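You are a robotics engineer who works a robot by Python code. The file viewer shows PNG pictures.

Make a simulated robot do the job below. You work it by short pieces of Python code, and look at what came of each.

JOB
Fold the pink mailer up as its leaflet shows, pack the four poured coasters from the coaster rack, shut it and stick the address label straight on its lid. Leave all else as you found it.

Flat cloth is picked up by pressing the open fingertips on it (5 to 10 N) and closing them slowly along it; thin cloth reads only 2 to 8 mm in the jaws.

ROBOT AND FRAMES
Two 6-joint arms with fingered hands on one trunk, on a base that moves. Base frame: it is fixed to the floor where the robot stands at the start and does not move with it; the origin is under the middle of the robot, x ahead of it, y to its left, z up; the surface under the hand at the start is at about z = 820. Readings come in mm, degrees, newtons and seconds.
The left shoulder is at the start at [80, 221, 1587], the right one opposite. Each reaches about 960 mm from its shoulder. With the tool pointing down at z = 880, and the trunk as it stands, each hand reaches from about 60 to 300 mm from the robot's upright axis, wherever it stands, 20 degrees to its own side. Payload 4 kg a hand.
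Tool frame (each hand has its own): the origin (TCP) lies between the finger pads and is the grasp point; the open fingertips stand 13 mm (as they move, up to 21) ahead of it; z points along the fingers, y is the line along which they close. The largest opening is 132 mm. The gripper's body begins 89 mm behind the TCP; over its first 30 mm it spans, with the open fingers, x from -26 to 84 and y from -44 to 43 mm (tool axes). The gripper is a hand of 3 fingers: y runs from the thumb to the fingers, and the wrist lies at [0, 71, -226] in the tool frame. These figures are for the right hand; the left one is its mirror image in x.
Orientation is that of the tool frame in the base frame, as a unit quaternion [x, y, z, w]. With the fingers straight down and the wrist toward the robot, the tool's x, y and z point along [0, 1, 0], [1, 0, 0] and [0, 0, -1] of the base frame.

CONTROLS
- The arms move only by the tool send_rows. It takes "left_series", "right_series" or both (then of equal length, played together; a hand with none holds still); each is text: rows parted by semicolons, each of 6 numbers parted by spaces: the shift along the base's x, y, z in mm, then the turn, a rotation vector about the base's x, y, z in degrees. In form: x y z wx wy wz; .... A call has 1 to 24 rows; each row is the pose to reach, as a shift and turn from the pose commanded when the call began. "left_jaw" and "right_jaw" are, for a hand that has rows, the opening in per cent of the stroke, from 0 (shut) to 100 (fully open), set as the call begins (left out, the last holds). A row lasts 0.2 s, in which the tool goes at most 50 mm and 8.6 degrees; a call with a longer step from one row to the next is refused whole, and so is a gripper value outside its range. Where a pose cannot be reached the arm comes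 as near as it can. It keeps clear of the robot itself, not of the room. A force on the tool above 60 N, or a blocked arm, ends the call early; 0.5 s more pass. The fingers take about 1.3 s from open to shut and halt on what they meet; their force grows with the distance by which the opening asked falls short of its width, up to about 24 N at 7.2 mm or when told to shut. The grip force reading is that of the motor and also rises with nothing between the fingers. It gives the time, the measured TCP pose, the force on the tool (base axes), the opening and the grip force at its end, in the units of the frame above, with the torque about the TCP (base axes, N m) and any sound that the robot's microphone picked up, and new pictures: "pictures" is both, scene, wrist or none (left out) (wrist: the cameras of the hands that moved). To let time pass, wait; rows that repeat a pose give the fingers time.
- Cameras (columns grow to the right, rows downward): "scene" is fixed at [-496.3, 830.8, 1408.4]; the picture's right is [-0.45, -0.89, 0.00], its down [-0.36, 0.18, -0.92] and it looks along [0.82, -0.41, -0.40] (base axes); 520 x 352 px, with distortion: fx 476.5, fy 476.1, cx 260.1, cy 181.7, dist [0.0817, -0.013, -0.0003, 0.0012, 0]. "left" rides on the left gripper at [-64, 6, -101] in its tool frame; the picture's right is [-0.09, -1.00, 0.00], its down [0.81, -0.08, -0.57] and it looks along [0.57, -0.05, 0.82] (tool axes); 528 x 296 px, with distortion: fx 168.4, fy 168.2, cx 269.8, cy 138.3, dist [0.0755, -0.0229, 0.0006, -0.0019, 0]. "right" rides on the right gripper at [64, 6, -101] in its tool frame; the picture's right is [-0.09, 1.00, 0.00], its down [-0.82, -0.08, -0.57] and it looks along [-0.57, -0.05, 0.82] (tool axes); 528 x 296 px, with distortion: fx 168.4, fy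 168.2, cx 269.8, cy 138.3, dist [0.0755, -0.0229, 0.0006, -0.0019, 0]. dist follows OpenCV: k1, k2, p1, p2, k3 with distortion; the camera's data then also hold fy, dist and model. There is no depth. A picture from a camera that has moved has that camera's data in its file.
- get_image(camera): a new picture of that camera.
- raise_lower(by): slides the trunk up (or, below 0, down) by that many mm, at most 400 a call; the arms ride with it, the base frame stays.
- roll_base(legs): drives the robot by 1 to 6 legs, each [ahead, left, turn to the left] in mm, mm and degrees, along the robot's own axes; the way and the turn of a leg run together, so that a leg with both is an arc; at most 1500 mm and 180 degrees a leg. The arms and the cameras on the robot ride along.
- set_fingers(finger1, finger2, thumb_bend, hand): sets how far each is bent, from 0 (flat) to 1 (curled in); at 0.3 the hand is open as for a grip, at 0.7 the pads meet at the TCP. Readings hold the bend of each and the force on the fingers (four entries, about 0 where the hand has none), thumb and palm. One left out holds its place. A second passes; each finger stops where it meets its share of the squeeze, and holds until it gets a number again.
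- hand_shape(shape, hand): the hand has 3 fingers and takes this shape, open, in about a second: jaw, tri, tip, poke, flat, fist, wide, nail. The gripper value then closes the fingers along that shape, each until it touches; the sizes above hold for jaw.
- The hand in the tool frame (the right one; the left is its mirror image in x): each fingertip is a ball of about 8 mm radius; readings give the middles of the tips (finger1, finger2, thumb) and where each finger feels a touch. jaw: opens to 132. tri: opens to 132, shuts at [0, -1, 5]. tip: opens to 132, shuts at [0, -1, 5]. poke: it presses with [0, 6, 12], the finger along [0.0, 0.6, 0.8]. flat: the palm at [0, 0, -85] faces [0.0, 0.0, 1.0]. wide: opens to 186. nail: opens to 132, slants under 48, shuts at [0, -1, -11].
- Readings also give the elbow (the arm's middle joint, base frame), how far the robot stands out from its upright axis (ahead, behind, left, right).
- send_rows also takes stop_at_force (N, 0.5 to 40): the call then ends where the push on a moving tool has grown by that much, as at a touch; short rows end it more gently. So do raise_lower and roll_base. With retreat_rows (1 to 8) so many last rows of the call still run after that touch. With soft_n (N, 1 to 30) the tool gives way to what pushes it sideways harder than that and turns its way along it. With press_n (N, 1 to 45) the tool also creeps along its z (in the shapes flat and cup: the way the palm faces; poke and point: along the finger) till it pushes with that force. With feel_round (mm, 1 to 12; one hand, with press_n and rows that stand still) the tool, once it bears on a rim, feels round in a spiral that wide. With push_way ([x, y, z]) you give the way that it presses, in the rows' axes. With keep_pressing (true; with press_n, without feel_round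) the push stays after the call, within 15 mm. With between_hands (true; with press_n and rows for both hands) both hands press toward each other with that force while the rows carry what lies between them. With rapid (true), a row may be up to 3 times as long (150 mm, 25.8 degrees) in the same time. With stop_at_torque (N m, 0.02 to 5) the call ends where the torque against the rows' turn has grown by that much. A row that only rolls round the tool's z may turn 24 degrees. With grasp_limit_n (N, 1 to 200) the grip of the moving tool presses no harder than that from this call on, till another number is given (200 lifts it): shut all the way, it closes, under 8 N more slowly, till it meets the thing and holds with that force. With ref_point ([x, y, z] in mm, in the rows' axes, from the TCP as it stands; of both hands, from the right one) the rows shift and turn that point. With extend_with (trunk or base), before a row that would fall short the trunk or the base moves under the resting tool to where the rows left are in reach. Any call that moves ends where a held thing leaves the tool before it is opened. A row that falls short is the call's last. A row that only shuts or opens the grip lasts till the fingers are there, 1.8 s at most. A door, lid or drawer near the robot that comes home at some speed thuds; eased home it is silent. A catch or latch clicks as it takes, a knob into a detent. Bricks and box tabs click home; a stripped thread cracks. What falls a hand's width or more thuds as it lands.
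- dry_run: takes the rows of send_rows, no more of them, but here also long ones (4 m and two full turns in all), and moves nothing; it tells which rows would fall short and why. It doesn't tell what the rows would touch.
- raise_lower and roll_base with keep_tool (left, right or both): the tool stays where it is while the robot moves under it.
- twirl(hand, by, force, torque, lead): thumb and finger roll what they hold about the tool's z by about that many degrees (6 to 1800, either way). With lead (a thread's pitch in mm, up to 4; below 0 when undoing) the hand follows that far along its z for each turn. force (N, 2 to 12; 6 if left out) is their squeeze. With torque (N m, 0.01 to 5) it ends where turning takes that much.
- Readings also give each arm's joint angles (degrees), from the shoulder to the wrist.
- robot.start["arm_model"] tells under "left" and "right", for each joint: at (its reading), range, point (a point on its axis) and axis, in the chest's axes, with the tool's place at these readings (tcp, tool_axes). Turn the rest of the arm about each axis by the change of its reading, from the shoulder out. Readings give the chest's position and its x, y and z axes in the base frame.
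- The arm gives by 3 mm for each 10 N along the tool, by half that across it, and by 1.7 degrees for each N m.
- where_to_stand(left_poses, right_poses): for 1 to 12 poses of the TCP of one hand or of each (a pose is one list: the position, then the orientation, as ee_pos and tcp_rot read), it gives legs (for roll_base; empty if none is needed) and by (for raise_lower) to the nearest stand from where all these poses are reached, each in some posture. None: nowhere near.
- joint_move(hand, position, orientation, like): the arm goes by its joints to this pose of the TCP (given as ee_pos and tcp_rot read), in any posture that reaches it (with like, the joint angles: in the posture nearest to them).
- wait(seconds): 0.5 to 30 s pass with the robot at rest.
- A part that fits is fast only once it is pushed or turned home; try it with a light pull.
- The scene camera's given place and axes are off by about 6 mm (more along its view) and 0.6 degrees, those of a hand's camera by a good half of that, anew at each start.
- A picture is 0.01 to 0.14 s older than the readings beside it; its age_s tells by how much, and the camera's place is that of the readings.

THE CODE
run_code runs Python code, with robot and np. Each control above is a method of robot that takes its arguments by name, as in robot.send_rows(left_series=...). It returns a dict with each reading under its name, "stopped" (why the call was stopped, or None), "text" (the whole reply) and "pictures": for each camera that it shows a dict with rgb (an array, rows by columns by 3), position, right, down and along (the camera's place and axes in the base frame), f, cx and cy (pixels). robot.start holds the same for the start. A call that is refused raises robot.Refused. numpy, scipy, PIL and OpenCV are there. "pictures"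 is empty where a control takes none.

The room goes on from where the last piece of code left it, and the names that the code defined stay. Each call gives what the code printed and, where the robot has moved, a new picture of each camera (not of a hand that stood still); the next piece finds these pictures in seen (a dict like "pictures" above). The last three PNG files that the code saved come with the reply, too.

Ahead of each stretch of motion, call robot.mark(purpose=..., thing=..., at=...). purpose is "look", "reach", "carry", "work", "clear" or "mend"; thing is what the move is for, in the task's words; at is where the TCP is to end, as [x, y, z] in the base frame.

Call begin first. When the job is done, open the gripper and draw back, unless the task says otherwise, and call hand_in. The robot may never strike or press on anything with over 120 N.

Request:
begin()

```text
The code runs in /workdir/runs/start0.
clock: 0.0
left_ee_pos: [727.9, 222.6, 1055.2]
left_tcp_rot: [0.686, 0.684, 0.175, 0.175]
left_force: [0.0, -0.8, -0.8]
left_moment: [0.0, 0.02, -0.01]
left_opening: 131.8
left_grip_force: 0.0
left_shape: jaw
left_bend: [0.3, 0.3, 0.3]
left_finger forces: [0.0, 0.0, 0.1, 0.1, 0.0, 0.0]
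left_fingertips: [[-12.1, 74.0, 5.3], [12.5, 74.0, 4.9], [-0.1, -74.8, 4.2]]
left_joint angles: [0.0, 36.7, 0.0, 56.6, 0.0, -104.5, -0.1]
left_elbow: [329.6, 224.3, 1307.9]
right_ee_pos: [564.0, 59.7, 1020.4]
right_tcp_rot: [0.707, 0.707, -0.002, 0.0]
right_force: [0.2, 0.3, 0.3]
right_moment: [-0.01, -0.01, 0.01]
right_opening: 131.6
right_grip_force: 0.1
right_shape: jaw
right_bend: [0.3, 0.3, 0.3]
right_finger forces: [0.0, 0.0, 0.0, 0.0, 0.0, 0.1]
right_fingertips: [[11.6, 74.0, 5.2], [-11.4, 73.1, 5.3], [0.3, -74.1, 3.5]]
right_joint angles: [-26.9, 43.8, 0.0, 36.6, 18.8, -115.8, 29.7]
right_elbow: [335.4, -87.8, 1343.7]
trunk travel left (down, up): [-839.0, 1.0]
robot x, y, heading: [-1.9, 2.9, -0.1]
stands out: [807.0, 290.0, 294.0, 316.0]
chest position: [5.1, 1.2, 1586.0]
chest axes: [[1.0, 0.0, -0.0035], [0.0, 1.0, -0.0008], [0.0035, 0.0008, 1.0]]
at 0 s; pictures: scene, right, left
```

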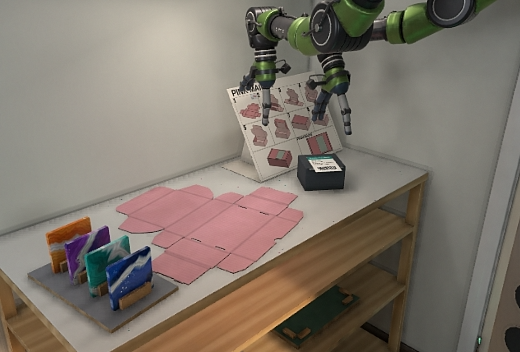

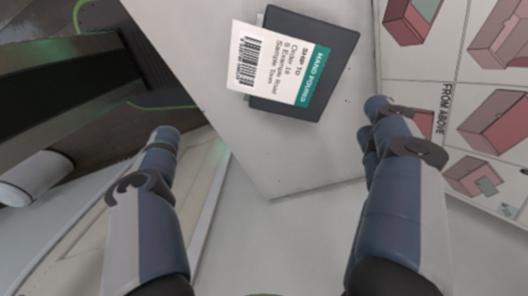

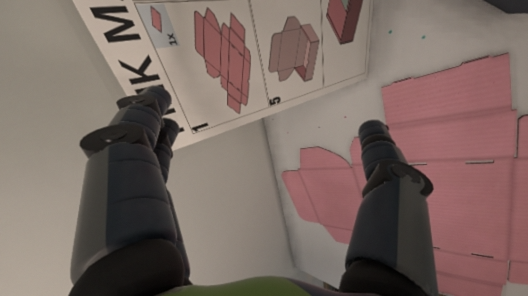

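```python
import os, json
from PIL import Image
print(os.getcwd(), os.listdir('.'))
s=robot.start
print({k:(v if k not in('pictures',) else '...') for k,v in s.items()})
for k,p in s['pictures'].items():
    print(k,{a:b for a,b in p.items() if a!='rgb'}, p['rgb'].shape)
    im=Image.fromarray(p['rgb']); im.resize((im.width*3,im.height*3),Image.LANCZOS).save(f'big_{k}.png')
```

```text
/workdir/runs/start0 ['now.json', '.link', '.new', '.mark', '.shown', 'printed.txt', 'pics']
{'stopped': None, 'text': 'clock: 0.0\nleft_ee_pos: [727.9, 222.6, 1055.2]\nleft_tcp_rot: [0.686, 0.684, 0.175, 0.175]\nleft_force: [0.0, -0.8, -0.8]\nleft_moment: [0.0, 0.02, -0.01]\nleft_opening: 131.8\nleft_grip_force: 0.0\nleft_shape: jaw\nleft_bend: [0.3, 0.3, 0.3]\nleft_finger forces: [0.0, 0.0, 0.1, 0.1, 0.0, 0.0]\nleft_fingertips: [[-12.1, 74.0, 5.3], [12.5, 74.0, 4.9], [-0.1, -74.8, 4.2]]\nleft_joint angles: [0.0, 36.7, 0.0, 56.6, 0.0, -104.5, -0.1]\nleft_elbow: [329.6, 224.3, 1307.9]\nright_ee_pos: [564.0, 59.7, 1020.4]\nright_tcp_rot: [0.707, 0.707, -0.002, 0.0]\nright_force: [0.2, 0.3, 0.3]\nright_moment: [-0.01, -0.01, 0.01]\nright_opening: 131.6\nright_grip_force: 0.1\nright_shape: jaw\nright_bend: [0.3, 0.3, 0.3]\nright_finger forces: [0.0, 0.0, 0.0, 0.0, 0.0, 0.1]\nright_fingertips: [[11.6, 74.0, 5.2], [-11.4, 73.1, 5.3], [0.3, -74.1, 3.5]]\nright_joint angles: [-26.9, 43.8, 0.0, 36.6, 18.8, -115.8, 29.7]\nright_elbow: [335.4, -87.8, 1343.7]\ntrunk travel left (down, up): [-839.0, 1.0]\nrobot x, y, heading: [-1.9, 2.9, -0.1]\nstands out: [807.0, 290.0, 294.0, 316.0]\nchest position: [5.1, 1.2, 1586.0]\nchest axes: [[1.0, 0.0, -0.0035], [0.0, 1.0, -0.0008], [0.0035, 0.0008, 1.0]]', 'clock': 0.0, 'left_ee_pos': [727.9, 222.6, 1055.2], 'left_tcp_rot': [0.686, 0.684, 0.175, 0.175], 'left_force':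 [0.0, -0.8, -0.8], 'left_moment': [0.0, 0.02, -0.01], 'left_opening': 131.8, 'left_grip_force': 0.0, 'left_shape': 'jaw', 'left_bend': [0.3, 0.3, 0.3], 'left_finger forces': [0.0, 0.0, 0.1, 0.1, 0.0, 0.0], 'left_fingertips': [[-12.1, 74.0, 5.3], [12.5, 74.0, 4.9], [-0.1, -74.8, 4.2]], 'left_joint angles': [0.0, 36.7, 0.0, 56.6, 0.0, -104.5, -0.1], 'left_elbow': [329.6, 224.3, 1307.9], 'right_ee_pos': [564.0, 59.7, 1020.4], 'right_tcp_rot': [0.707, 0.707, -0.002, 0.0], 'right_force': [0.2, 0.3, 0.3], 'right_moment': [-0.01, -0.01, 0.01], 'right_opening': 131.6, 'right_grip_force': 0.1, 'right_shape': 'jaw', 'right_bend': [0.3, 0.3, 0.3], 'right_finger forces': [0.0, 0.0, 0.0, 0.0, 0.0, 0.1], 'right_fingertips': [[11.6, 74.0, 5.2], [-11.4, 73.1, 5.3], [0.3, -74.1, 3.5]], 'right_joint angles': [-26.9, 43.8, 0.0, 36.6, 18.8, -115.8, 29.7], 'right_elbow': [335.4, -87.8, 1343.7], 'trunk travel left (down, up)': [-839.0, 1.0], 'robot x, y, heading': [-1.9, 2.9, -0.1], 'stands out': [807.0, 290.0, 294.0, 316.0], 'chest position': [5.1, 1.2, 1586.0], 'chest axes': [[1.0, 0.0, -0.0035], [0.0, 1.0, -0.0008], [0.0035, 0.0008, 1.0]], 'pictures': '...', 'arm_model': {'left': {'at': [-0.01, 36.68, 0.0, 56.64, -0.03, -104.53, -0.09], 'range': [[-107.0, 107.0], [-66.0, 124.0], [0.0, 0.0], [2.0, 147.0], [-164.0, 164.0], [-115.0, 115.0], [-172.0, 172.0]], 'point': [[74.0, 219.5, 104.2], [74.4, 219.5, 0.6], [141.9, 219.6, -89.4], [329.8, 219.7, -276.6], [441.4, 219.7, -307.7], [673.5, 219.7, -293.4], [660.1, 219.8, -362.1]], 'axis': [[-0.0035, -0.0008, 1.0], [-0.0002, -1.0, -0.0008], [0.0, 0.0, 0.0], [-0.0002, -1.0, -0.0008], [-0.9981, 0.0002, -0.0615], [-0.0001, -1.0, -0.0013], [0.1909, -0.0013, 0.9816]], 'slides': [False, False, False, False, False, False, False], 'tcp': [721.0, 219.8, -525.0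], 'tool_axes': [[0.0017, 1.0, 0.001], [0.8747, -0.002, 0.4847], [0.4847, 0.0, -0.8747]]}, 'right': {'at': [-26.85, 43.82, 0.0, 36.58, 18.76, -115.84, 29.66], 'range': [[-107.0, 107.0], [-66.0, 124.0], [0.0, 0.0], [2.0, 147.0], [-164.0, 164.0], [-115.0, 115.0], [-172.0, 172.0]], 'point': [[74.0, -222.2, 103.8], [74.4, -222.1, 0.2], [144.2, -186.9, -80.7], [331.3, -92.3, -243.1], [422.1, -46.3, -298.4], [626.8, 57.3, -336.4], [582.1, 57.3, -390.3]], 'axis': [[0.0035, 0.0008, -1.0], [0.4517, -0.8922, 0.0009], [0.0, 0.0, 0.0], [0.4517, -0.8922, 0.0009], [0.8802, 0.4455, -0.1634], [0.381, -0.8687, -0.3165], [-0.6383, 0.0005, -0.7698]], 'slides': [False, False, False, False, False, False, False], 'tcp': [557.4, 57.4, -562.4], 'tool_axes': [[-0.0001, 1.0, 0.0007], [1.0, 0.0001, 0.0058], [0.0058, 0.0007, -1.0]]}}}
scene {'position': array([-496.3,  830.8, 1408.4]), 'right': array([-0.4508, -0.8926,  0.    ]), 'down': array([-0.3583,  0.1809, -0.9159]), 'along': array([ 0.8176, -0.4129, -0.4014]), 'f': 476.5, 'cx': 260.1, 'cy': 181.7, 'fy': 476.1, 'dist': array([ 0.0817, -0.013 , -0.0003,  0.0012,  0.    ]), 'model': 'radial', 'age_s': 0.093} (352, 520, 3)
right {'position': array([ 570.7,  123.3, 1121.4]), 'right': array([ 0.9957, -0.093 , -0.0018]), 'down': array([-0.075 , -0.8145,  0.5754]), 'along': array([-0.0549, -0.5728, -0.8178]), 'f': 168.4, 'cx': 269.8, 'cy': 138.3, 'fy': 168.2, 'dist': array([ 0.0755, -0.0229,  0.0006, -0.0019,  0.    ]), 'model': 'radial', 'age_s': 0.091} (296, 528, 3)
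left {'position': array([ 685.4,  159. , 1147.4]), 'right': array([-0.8743, -0.0924, -0.4766]), 'down': array([-0.3405,  0.8164,  0.4663]), 'along': array([ 0.346 ,  0.57  , -0.7452]), 'f': 168.4, 'cx': 269.8, 'cy': 138.3, 'fy': 168.2, 'dist': array([ 0.0755, -0.0229,  0.0006, -0.0019,  0.    ]), 'model': 'radial', 'age_s': 0.062} (296, 528, 3)
at 0 s; pictures: big_scene.png, big_right.png, big_left.png
```

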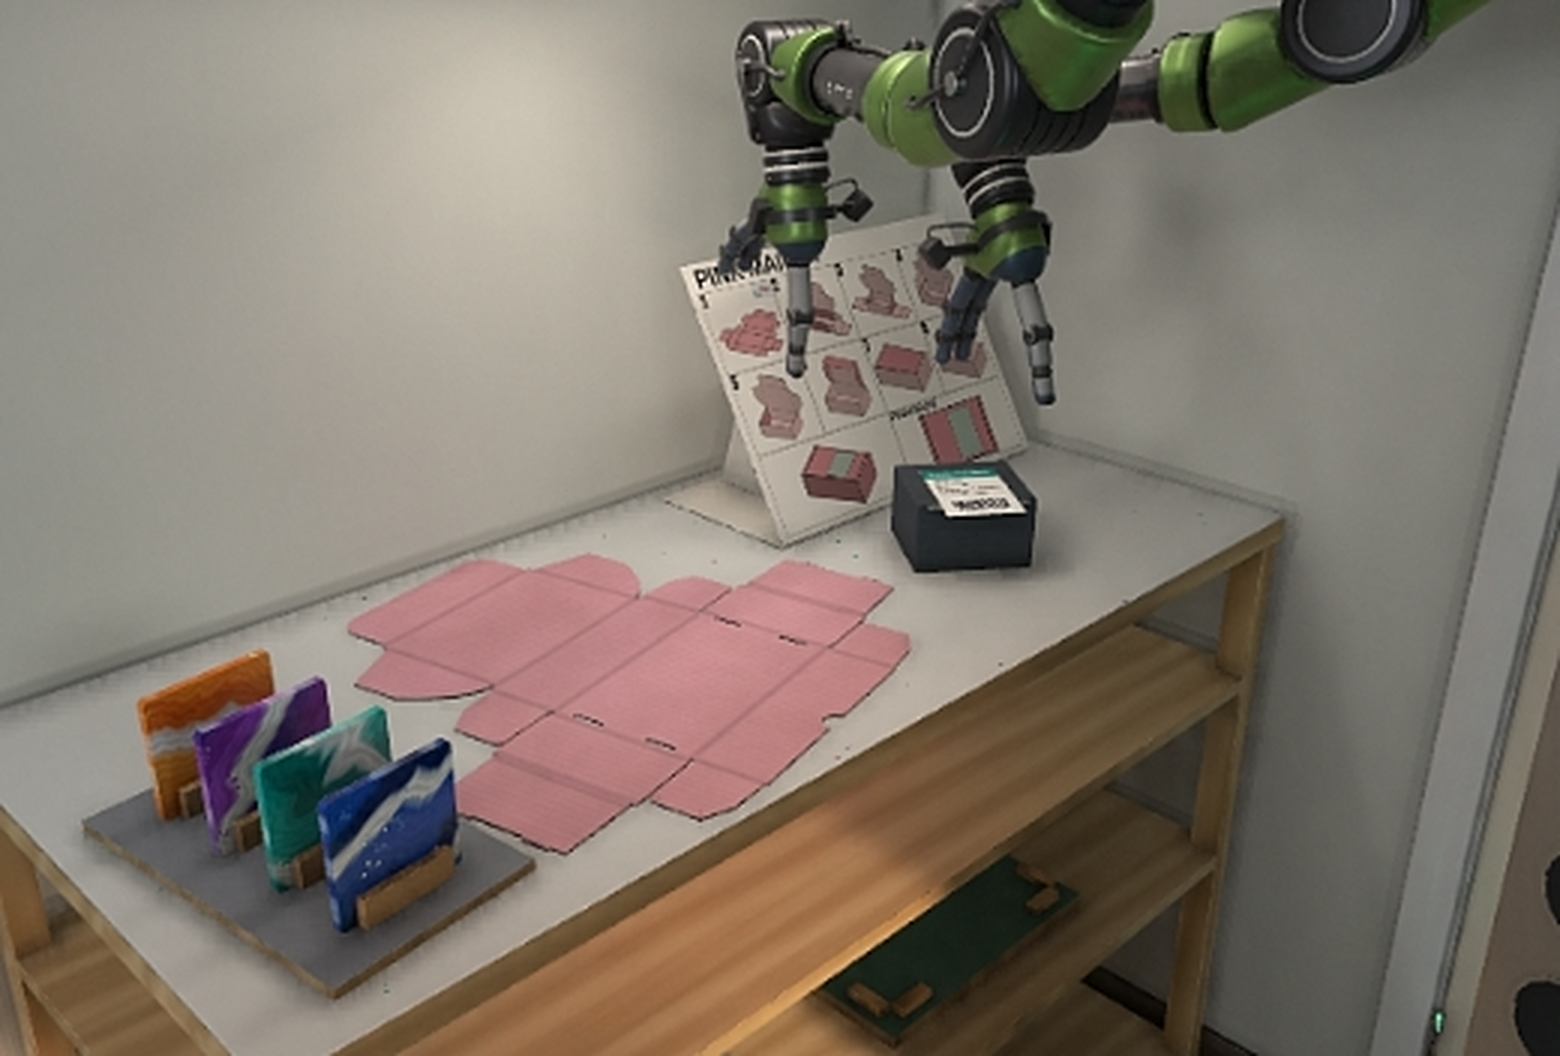

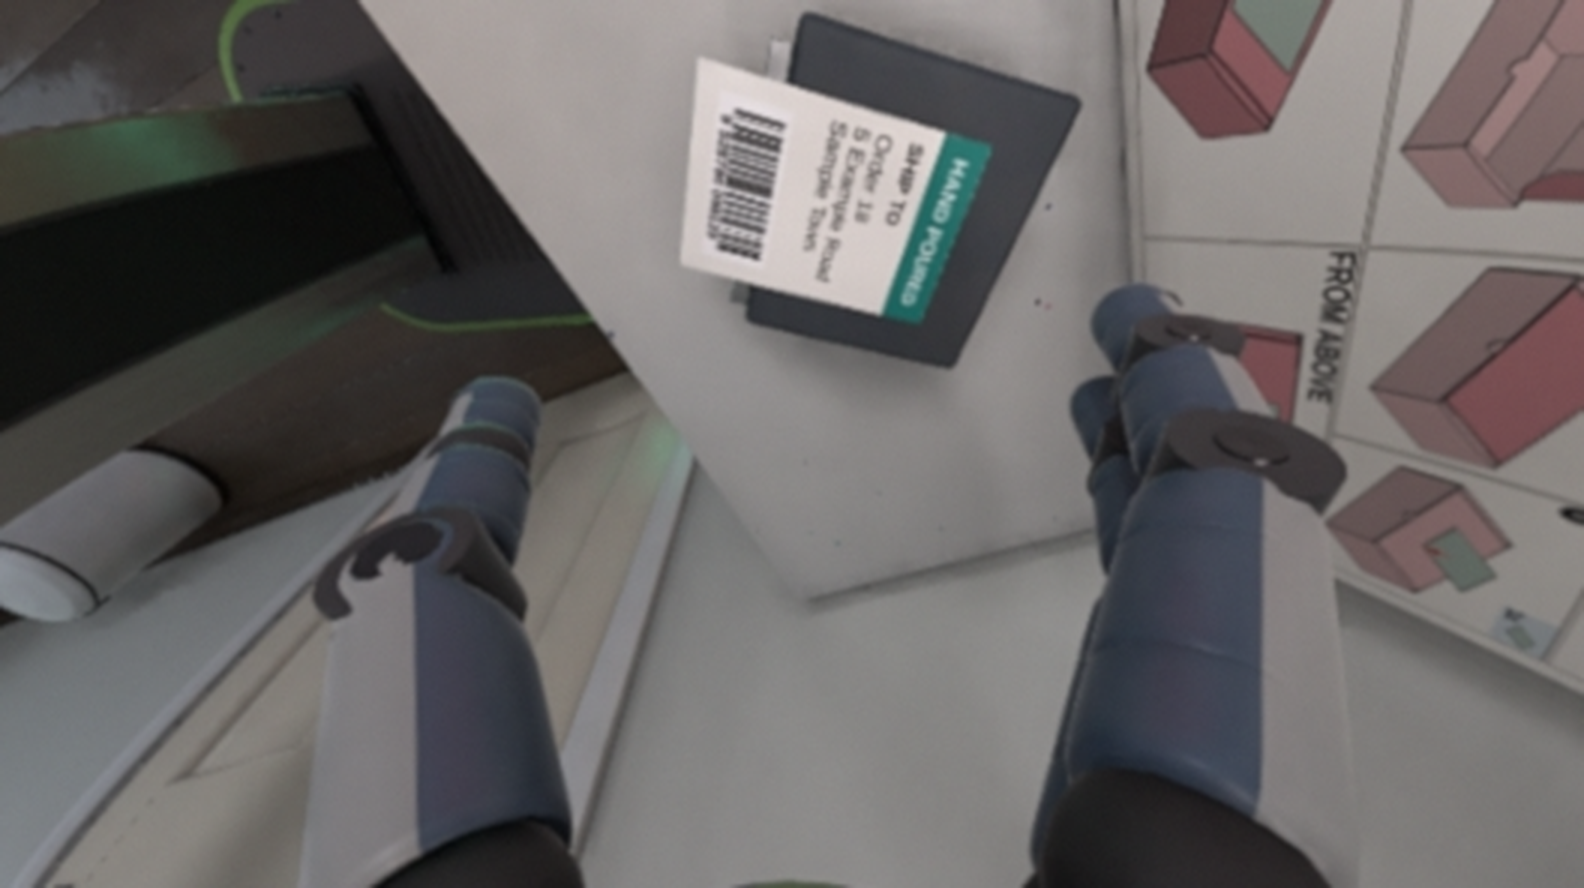

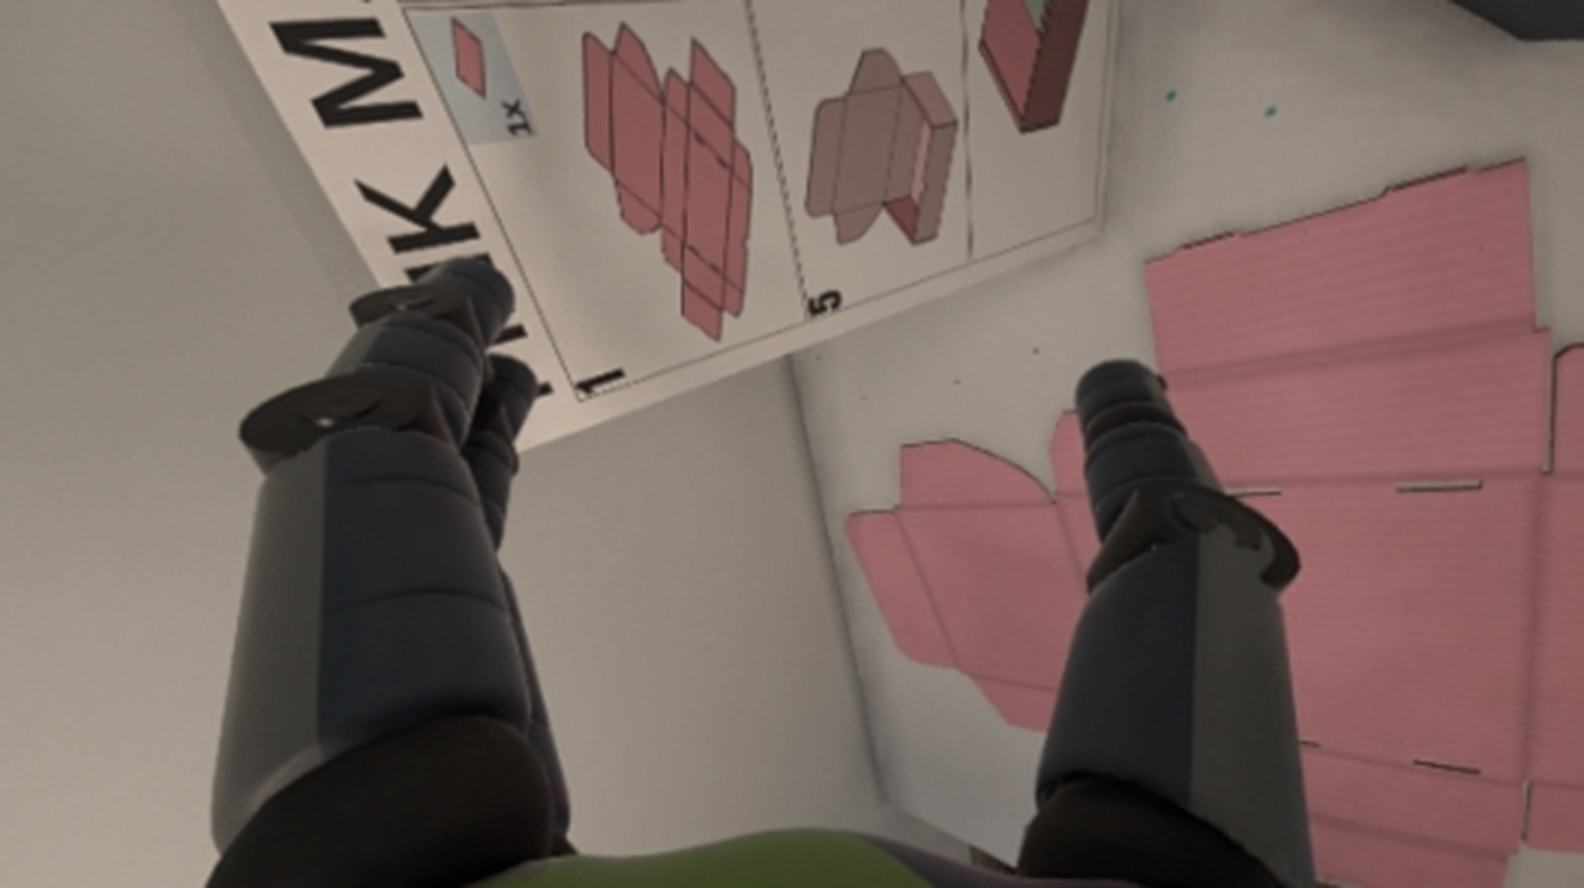

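```python
import cv2
from scipy.spatial.transform import Rotation as Rot
def Kd(p):
    return np.array([[p['f'],0,p['cx']],[0,p['fy'],p['cy']],[0,0,1.]]), np.array(p['dist'],float)
def Rc(p): return np.array([p['right'],p['down'],p['along']],float)
def proj(p,P):
    P=np.asarray(P,float); sh=P.shape[:-1]
    c=(P.reshape(-1,3)-p['position'])@Rc(p).T
    z=c[:,2]; x=c[:,0]/z; y=c[:,1]/z
    k1,k2,p1,p2,k3=p['dist']; r2=x*x+y*y
    rad=1+k1*r2+k2*r2**2+k3*r2**3
    xd=x*rad+2*p1*x*y+p2*(r2+2*x*x); yd=y*rad+p1*(r2+2*y*y)+2*p2*x*y
    uv=np.stack([p['f']*xd+p['cx'],p['fy']*yd+p['cy']],-1)
    bad=(z<=1)|(r2>3.6)
    uv[bad]=-1e4
    return uv.reshape(*sh,2)
def ray(p,uv):
    K,d=Kd(p)
    n=cv2.undistortPointsIter(np.array(uv,float).reshape(-1,1,2),K,d,None,None,(cv2.TERM_CRITERIA_COUNT|cv2.TERM_CRITERIA_EPS,100,1e-9)).reshape(-1,2)
    v=np.c_[n,np.ones(len(n))]@Rc(p)
    return v/np.linalg.norm(v,axis=1,keepdims=True)
def onz(p,uv,z):
    v=ray(p,uv); t=(z-p['position'][2])/v[:,2]
    return p['position']+v*t[:,None]
def tri(obs):
    A=np.zeros((3,3));b=np.zeros(3)
    for p,uv in obs:
        v=ray(p,[uv])[0]; M=np.eye(3)-np.outer(v,v); A+=M; b+=M@p['position']
    X=np.linalg.solve(A,b)
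    return X,[np.round(proj(p,X)-uv,1) for p,uv in obs]
def rect(p,O,U,V,w,h,s=2):
    # pixel (i,j) -> O+U*i/s+V*j/s
    I,J=np.meshgrid(np.arange(int(w*s)),np.arange(int(h*s)))
    P=np.array(O,float)+I[...,None]/s*np.array(U,float)+J[...,None]/s*np.array(V,float)
    uv=proj(p,P).astype(np.float32)
    return cv2.remap(p['rgb'],uv[...,0],uv[...,1],cv2.INTER_CUBIC)
def top(p,z,x0,x1,y0,y1,s=1.5,grid=50):
    # x up, y to the left
    im=rect(p,[x1,y1,z],[0,-1,0],[-1,0,0],y1-y0,x1-x0,s).copy()
    if grid:
        for x in range(int(np.ceil(x0/grid))*grid,int(x1),grid):
            j=int((x1-x)*s); cv2.line(im,(0,j),(12,j),(0,0,255),1); cv2.putText(im,str(x),(14,j+4),0,0.4,(0,0,255),1)
            for y in range(int(np.ceil(y0/grid))*grid,int(y1),grid):
                i=int((y1-y)*s); cv2.drawMarker(im,(i,j),(0,0,255),cv2.MARKER_CROSS,5)
        for y in range(int(np.ceil(y0/grid))*grid,int(y1),grid):
            i=int((y1-y)*s); cv2.putText(im,str(y),(i-12,12),0,0.4,(0,0,255),1)
    return im
def save(im,n): Image.fromarray(im).save(n)
def big(p,n,k=3,box=None):
    im=Image.fromarray(p['rgb'])
    if box: im=im.crop(box)
    im.resize((im.width*k,im.height*k),Image.LANCZOS).save(n)
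S0=robot.start['pictures']
save(top(S0['scene'],820,100,1100,-400,1000,1.1),'a.png')
save(top(S0['left'],820,100,1100,-400,1000,1.1),'b.png')
save(top(S0['right'],820,100,1100,-400,1000,1.1),'c.png')
```

```text
at 0 s; pictures: a.png, b.png, c.png
```

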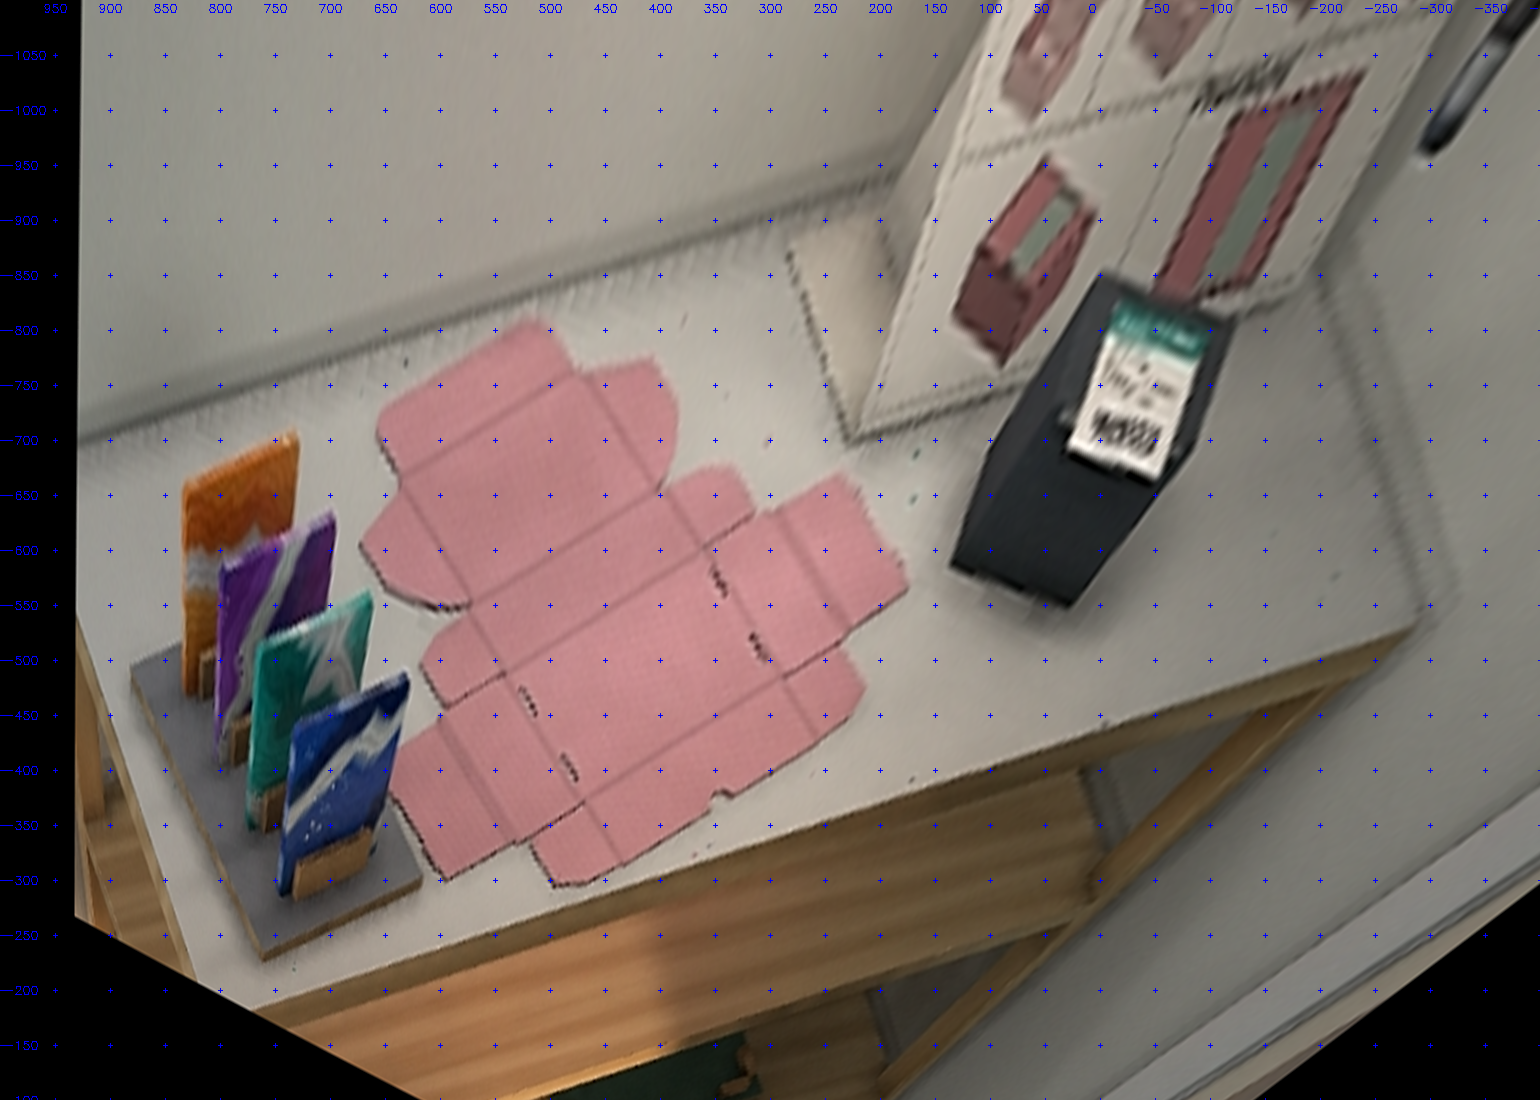

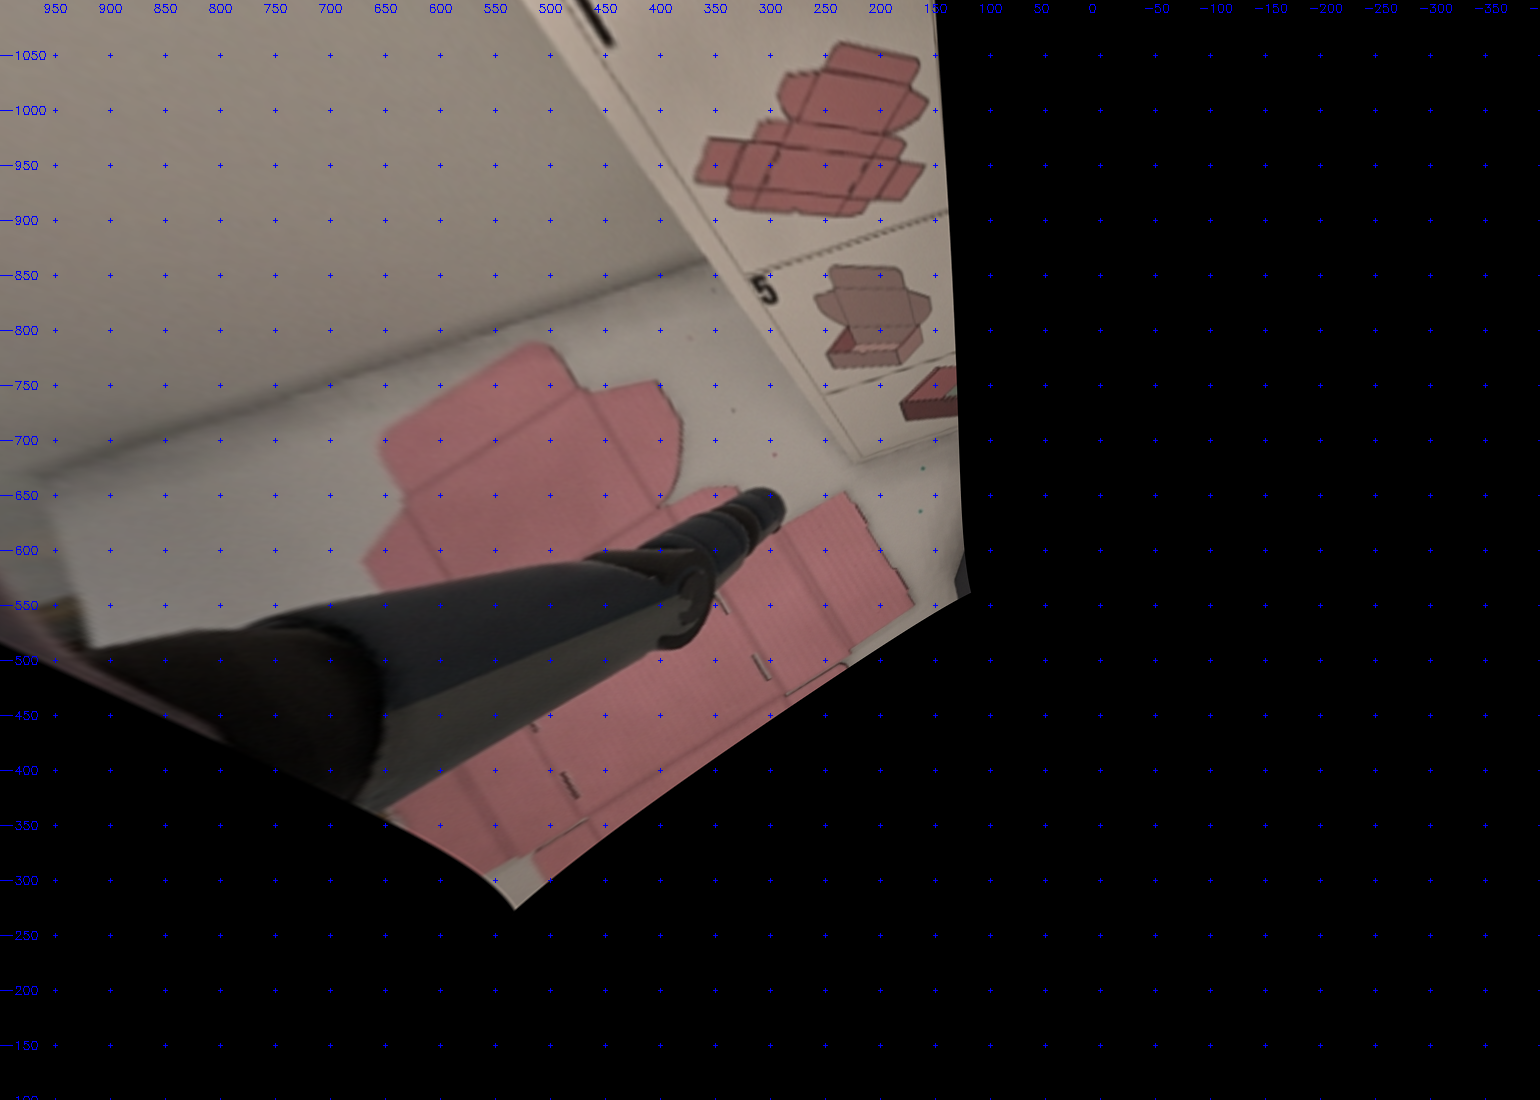

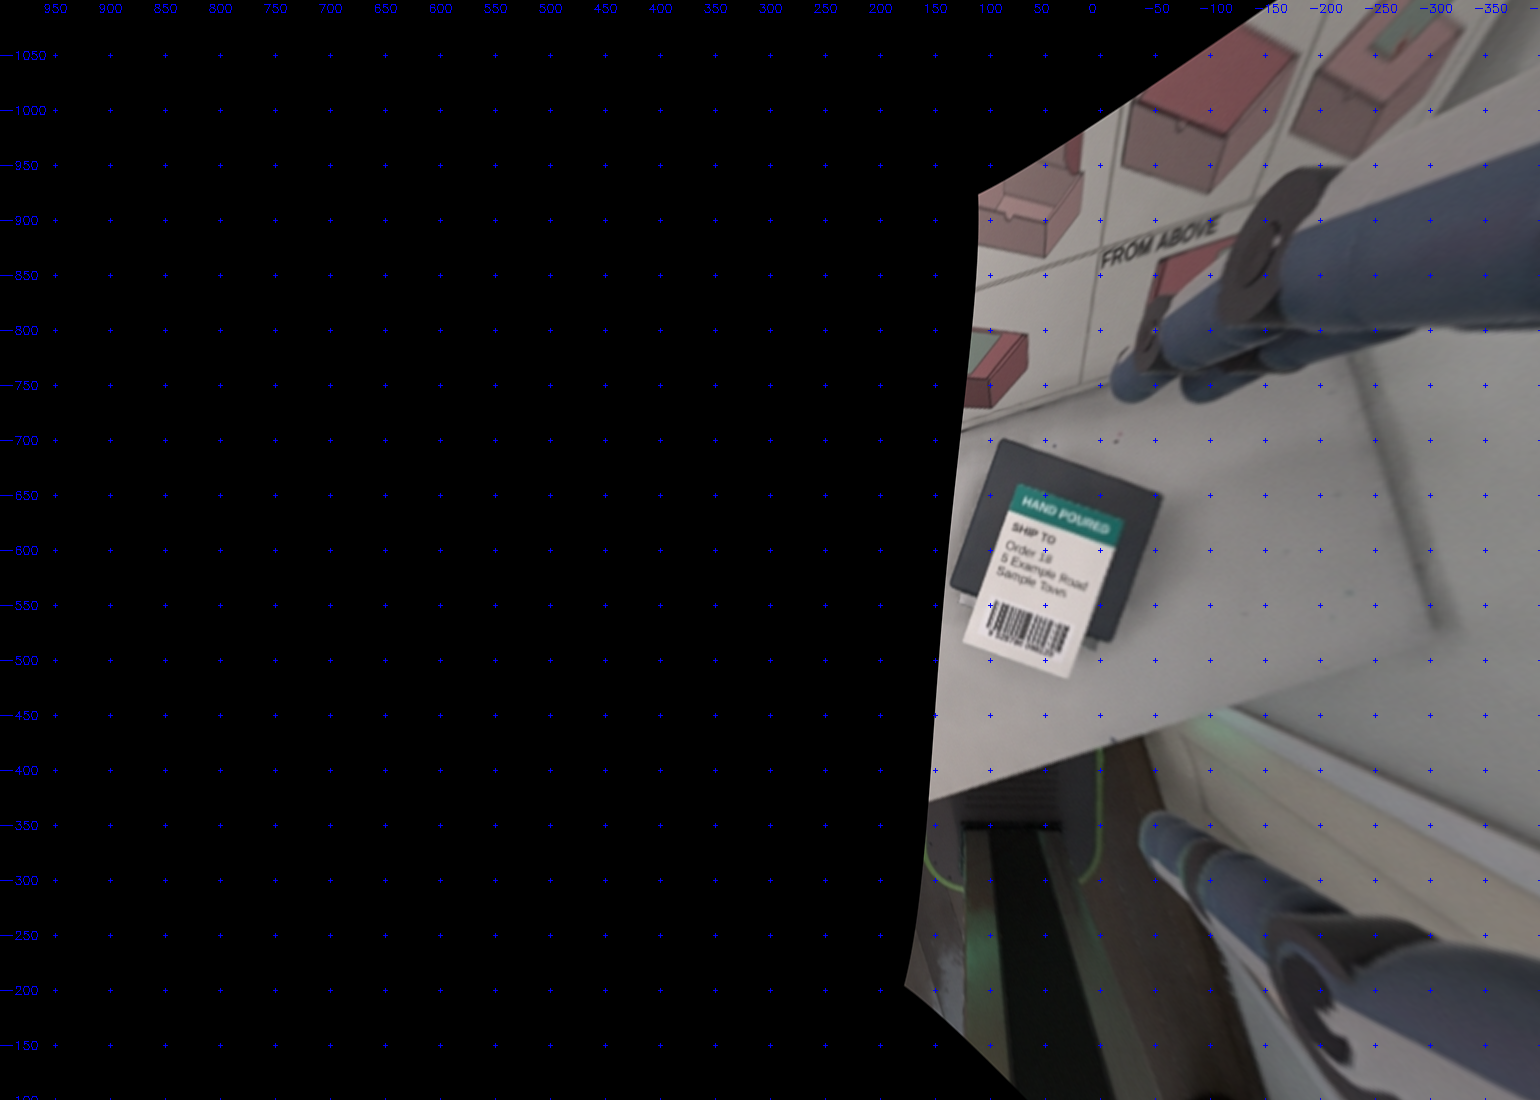

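```python
def f3(u,v,k=3): return np.array([(u+0.5)/k-0.5,(v+0.5)/k-0.5])
for nm,a,b in [('p1corner',(697,293),(578,402)),('p5corner',(729,374),(807,320)),('row3',(758,456),(970,260)),('botleft',(780,545),(1103,232)),('greendot',(855,555),(1271,111)),('slot',(792,640),(1439,487))]:
    print(nm,tri([(S0['scene'],f3(*a)),(S0['left'],f3(*b))]))
for nm,a,b in [('lab1',(918,471),(947,133)),('lab2',(996,467),(922,322)),('lab3',(945,516),(700,58)),('lab4',(1025,512),(681,263)),('box1',(893,465),(1080,100)),('box2',(1008,461),(952,367)),('tablecorner',(1283,515),(808,603))]:
    print(nm,tri([(S0['scene'],f3(*a)),(S0['right'],f3(*b))]))
```

```text
p1corner (array([ 815.72885465,  261.50276285, 1057.99424344]), [array([0.6, 1.3]), array([-4. ,  2.3])])
p5corner (array([771.19975243, 245.50676665, 983.99102549]), [array([1.3, 1. ]), array([-3.2,  2.8])])
row3 (array([729.63536127, 231.73584525, 908.16910398]), [array([1.9, 0.7]), array([-3.6,  3.4])])
botleft (array([682.22817744, 227.9340584 , 827.99338503]), [array([2.7, 0.5]), array([-4.9,  4.2])])
greendot (array([638.71853811, 168.40511044, 824.04136878]), [array([ 1.9, -0.1]), array([-4.9,  4.2])])
slot (array([498.88020889, 311.33125414, 825.20076582]), [array([2.1, 0.2]), array([-4.9,  1.9])])
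lab1 (array([623.15733229, 102.97286243, 907.46469249]), [array([3.3, 0.1]), array([ 5.7, -9.6])])
lab2 (array([614.4977258 ,  22.79392157, 902.65686713]), [array([ 1.3, -0.4]), array([ 1.4, -2.9])])
lab3 (array([535.23310713, 130.51119071, 897.63574445]), [array([ 2.5, -0.1]), array([ 2.3, -7.8])])
lab4 (array([510.10757604,  60.27943563, 899.5952738 ]), [array([ 1.9, -0.7]), array([ 1.3, -4.3])])
box1 (array([672.66600733, 104.494491  , 896.53136926]), [array([2.4, 0.5]), array([ 5.9, -7.2])])
box2 (array([630.63303148,  -3.71741821, 899.8174231 ]), [array([ 1.4, -0.5]), array([ 1.3, -2.9])])
tablecorner (array([ 530.12710263, -288.73463733,  827.13420696]), [array([ 1.2, -1.5]), array([ 0.2, -2.3])])
at 0 s; pictures: none, as the robot has not moved
```

```python
A=np.array([682,226,826.]);B=np.array([815.7,261.5,1058.])
U=np.array([np.sin(np.radians(16)),-np.cos(np.radians(16)),0])
V=B-A; V-=U*(V@U); V/=np.linalg.norm(V); print(V)
LO=A+V*330-U*20
imgs=[robot.get_image(camera='scene') for i in range(6)]
print(imgs[0].keys())
def pic(r,c): return r['pictures'][c] if 'pictures' in r else r
sc=dict(S0['scene']); sc['rgb']=np.mean([pic(r,'scene')['rgb'].astype(float) for r in imgs],0).astype(np.uint8)
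save(rect(sc,LO,U,-V,480,350,3),'a.png')
save(rect(S0['left'],LO,U,-V,480,350,3),'b.png')
save(rect(S0['right'],LO,U,-V,480,350,3),'c.png')
```

```text
[0.4922231  0.1411427  0.85895003]
dict_keys(['stopped', 'text', 'taken', 'pictures'])
at 0 s; pictures: a.png, b.png, c.png
```

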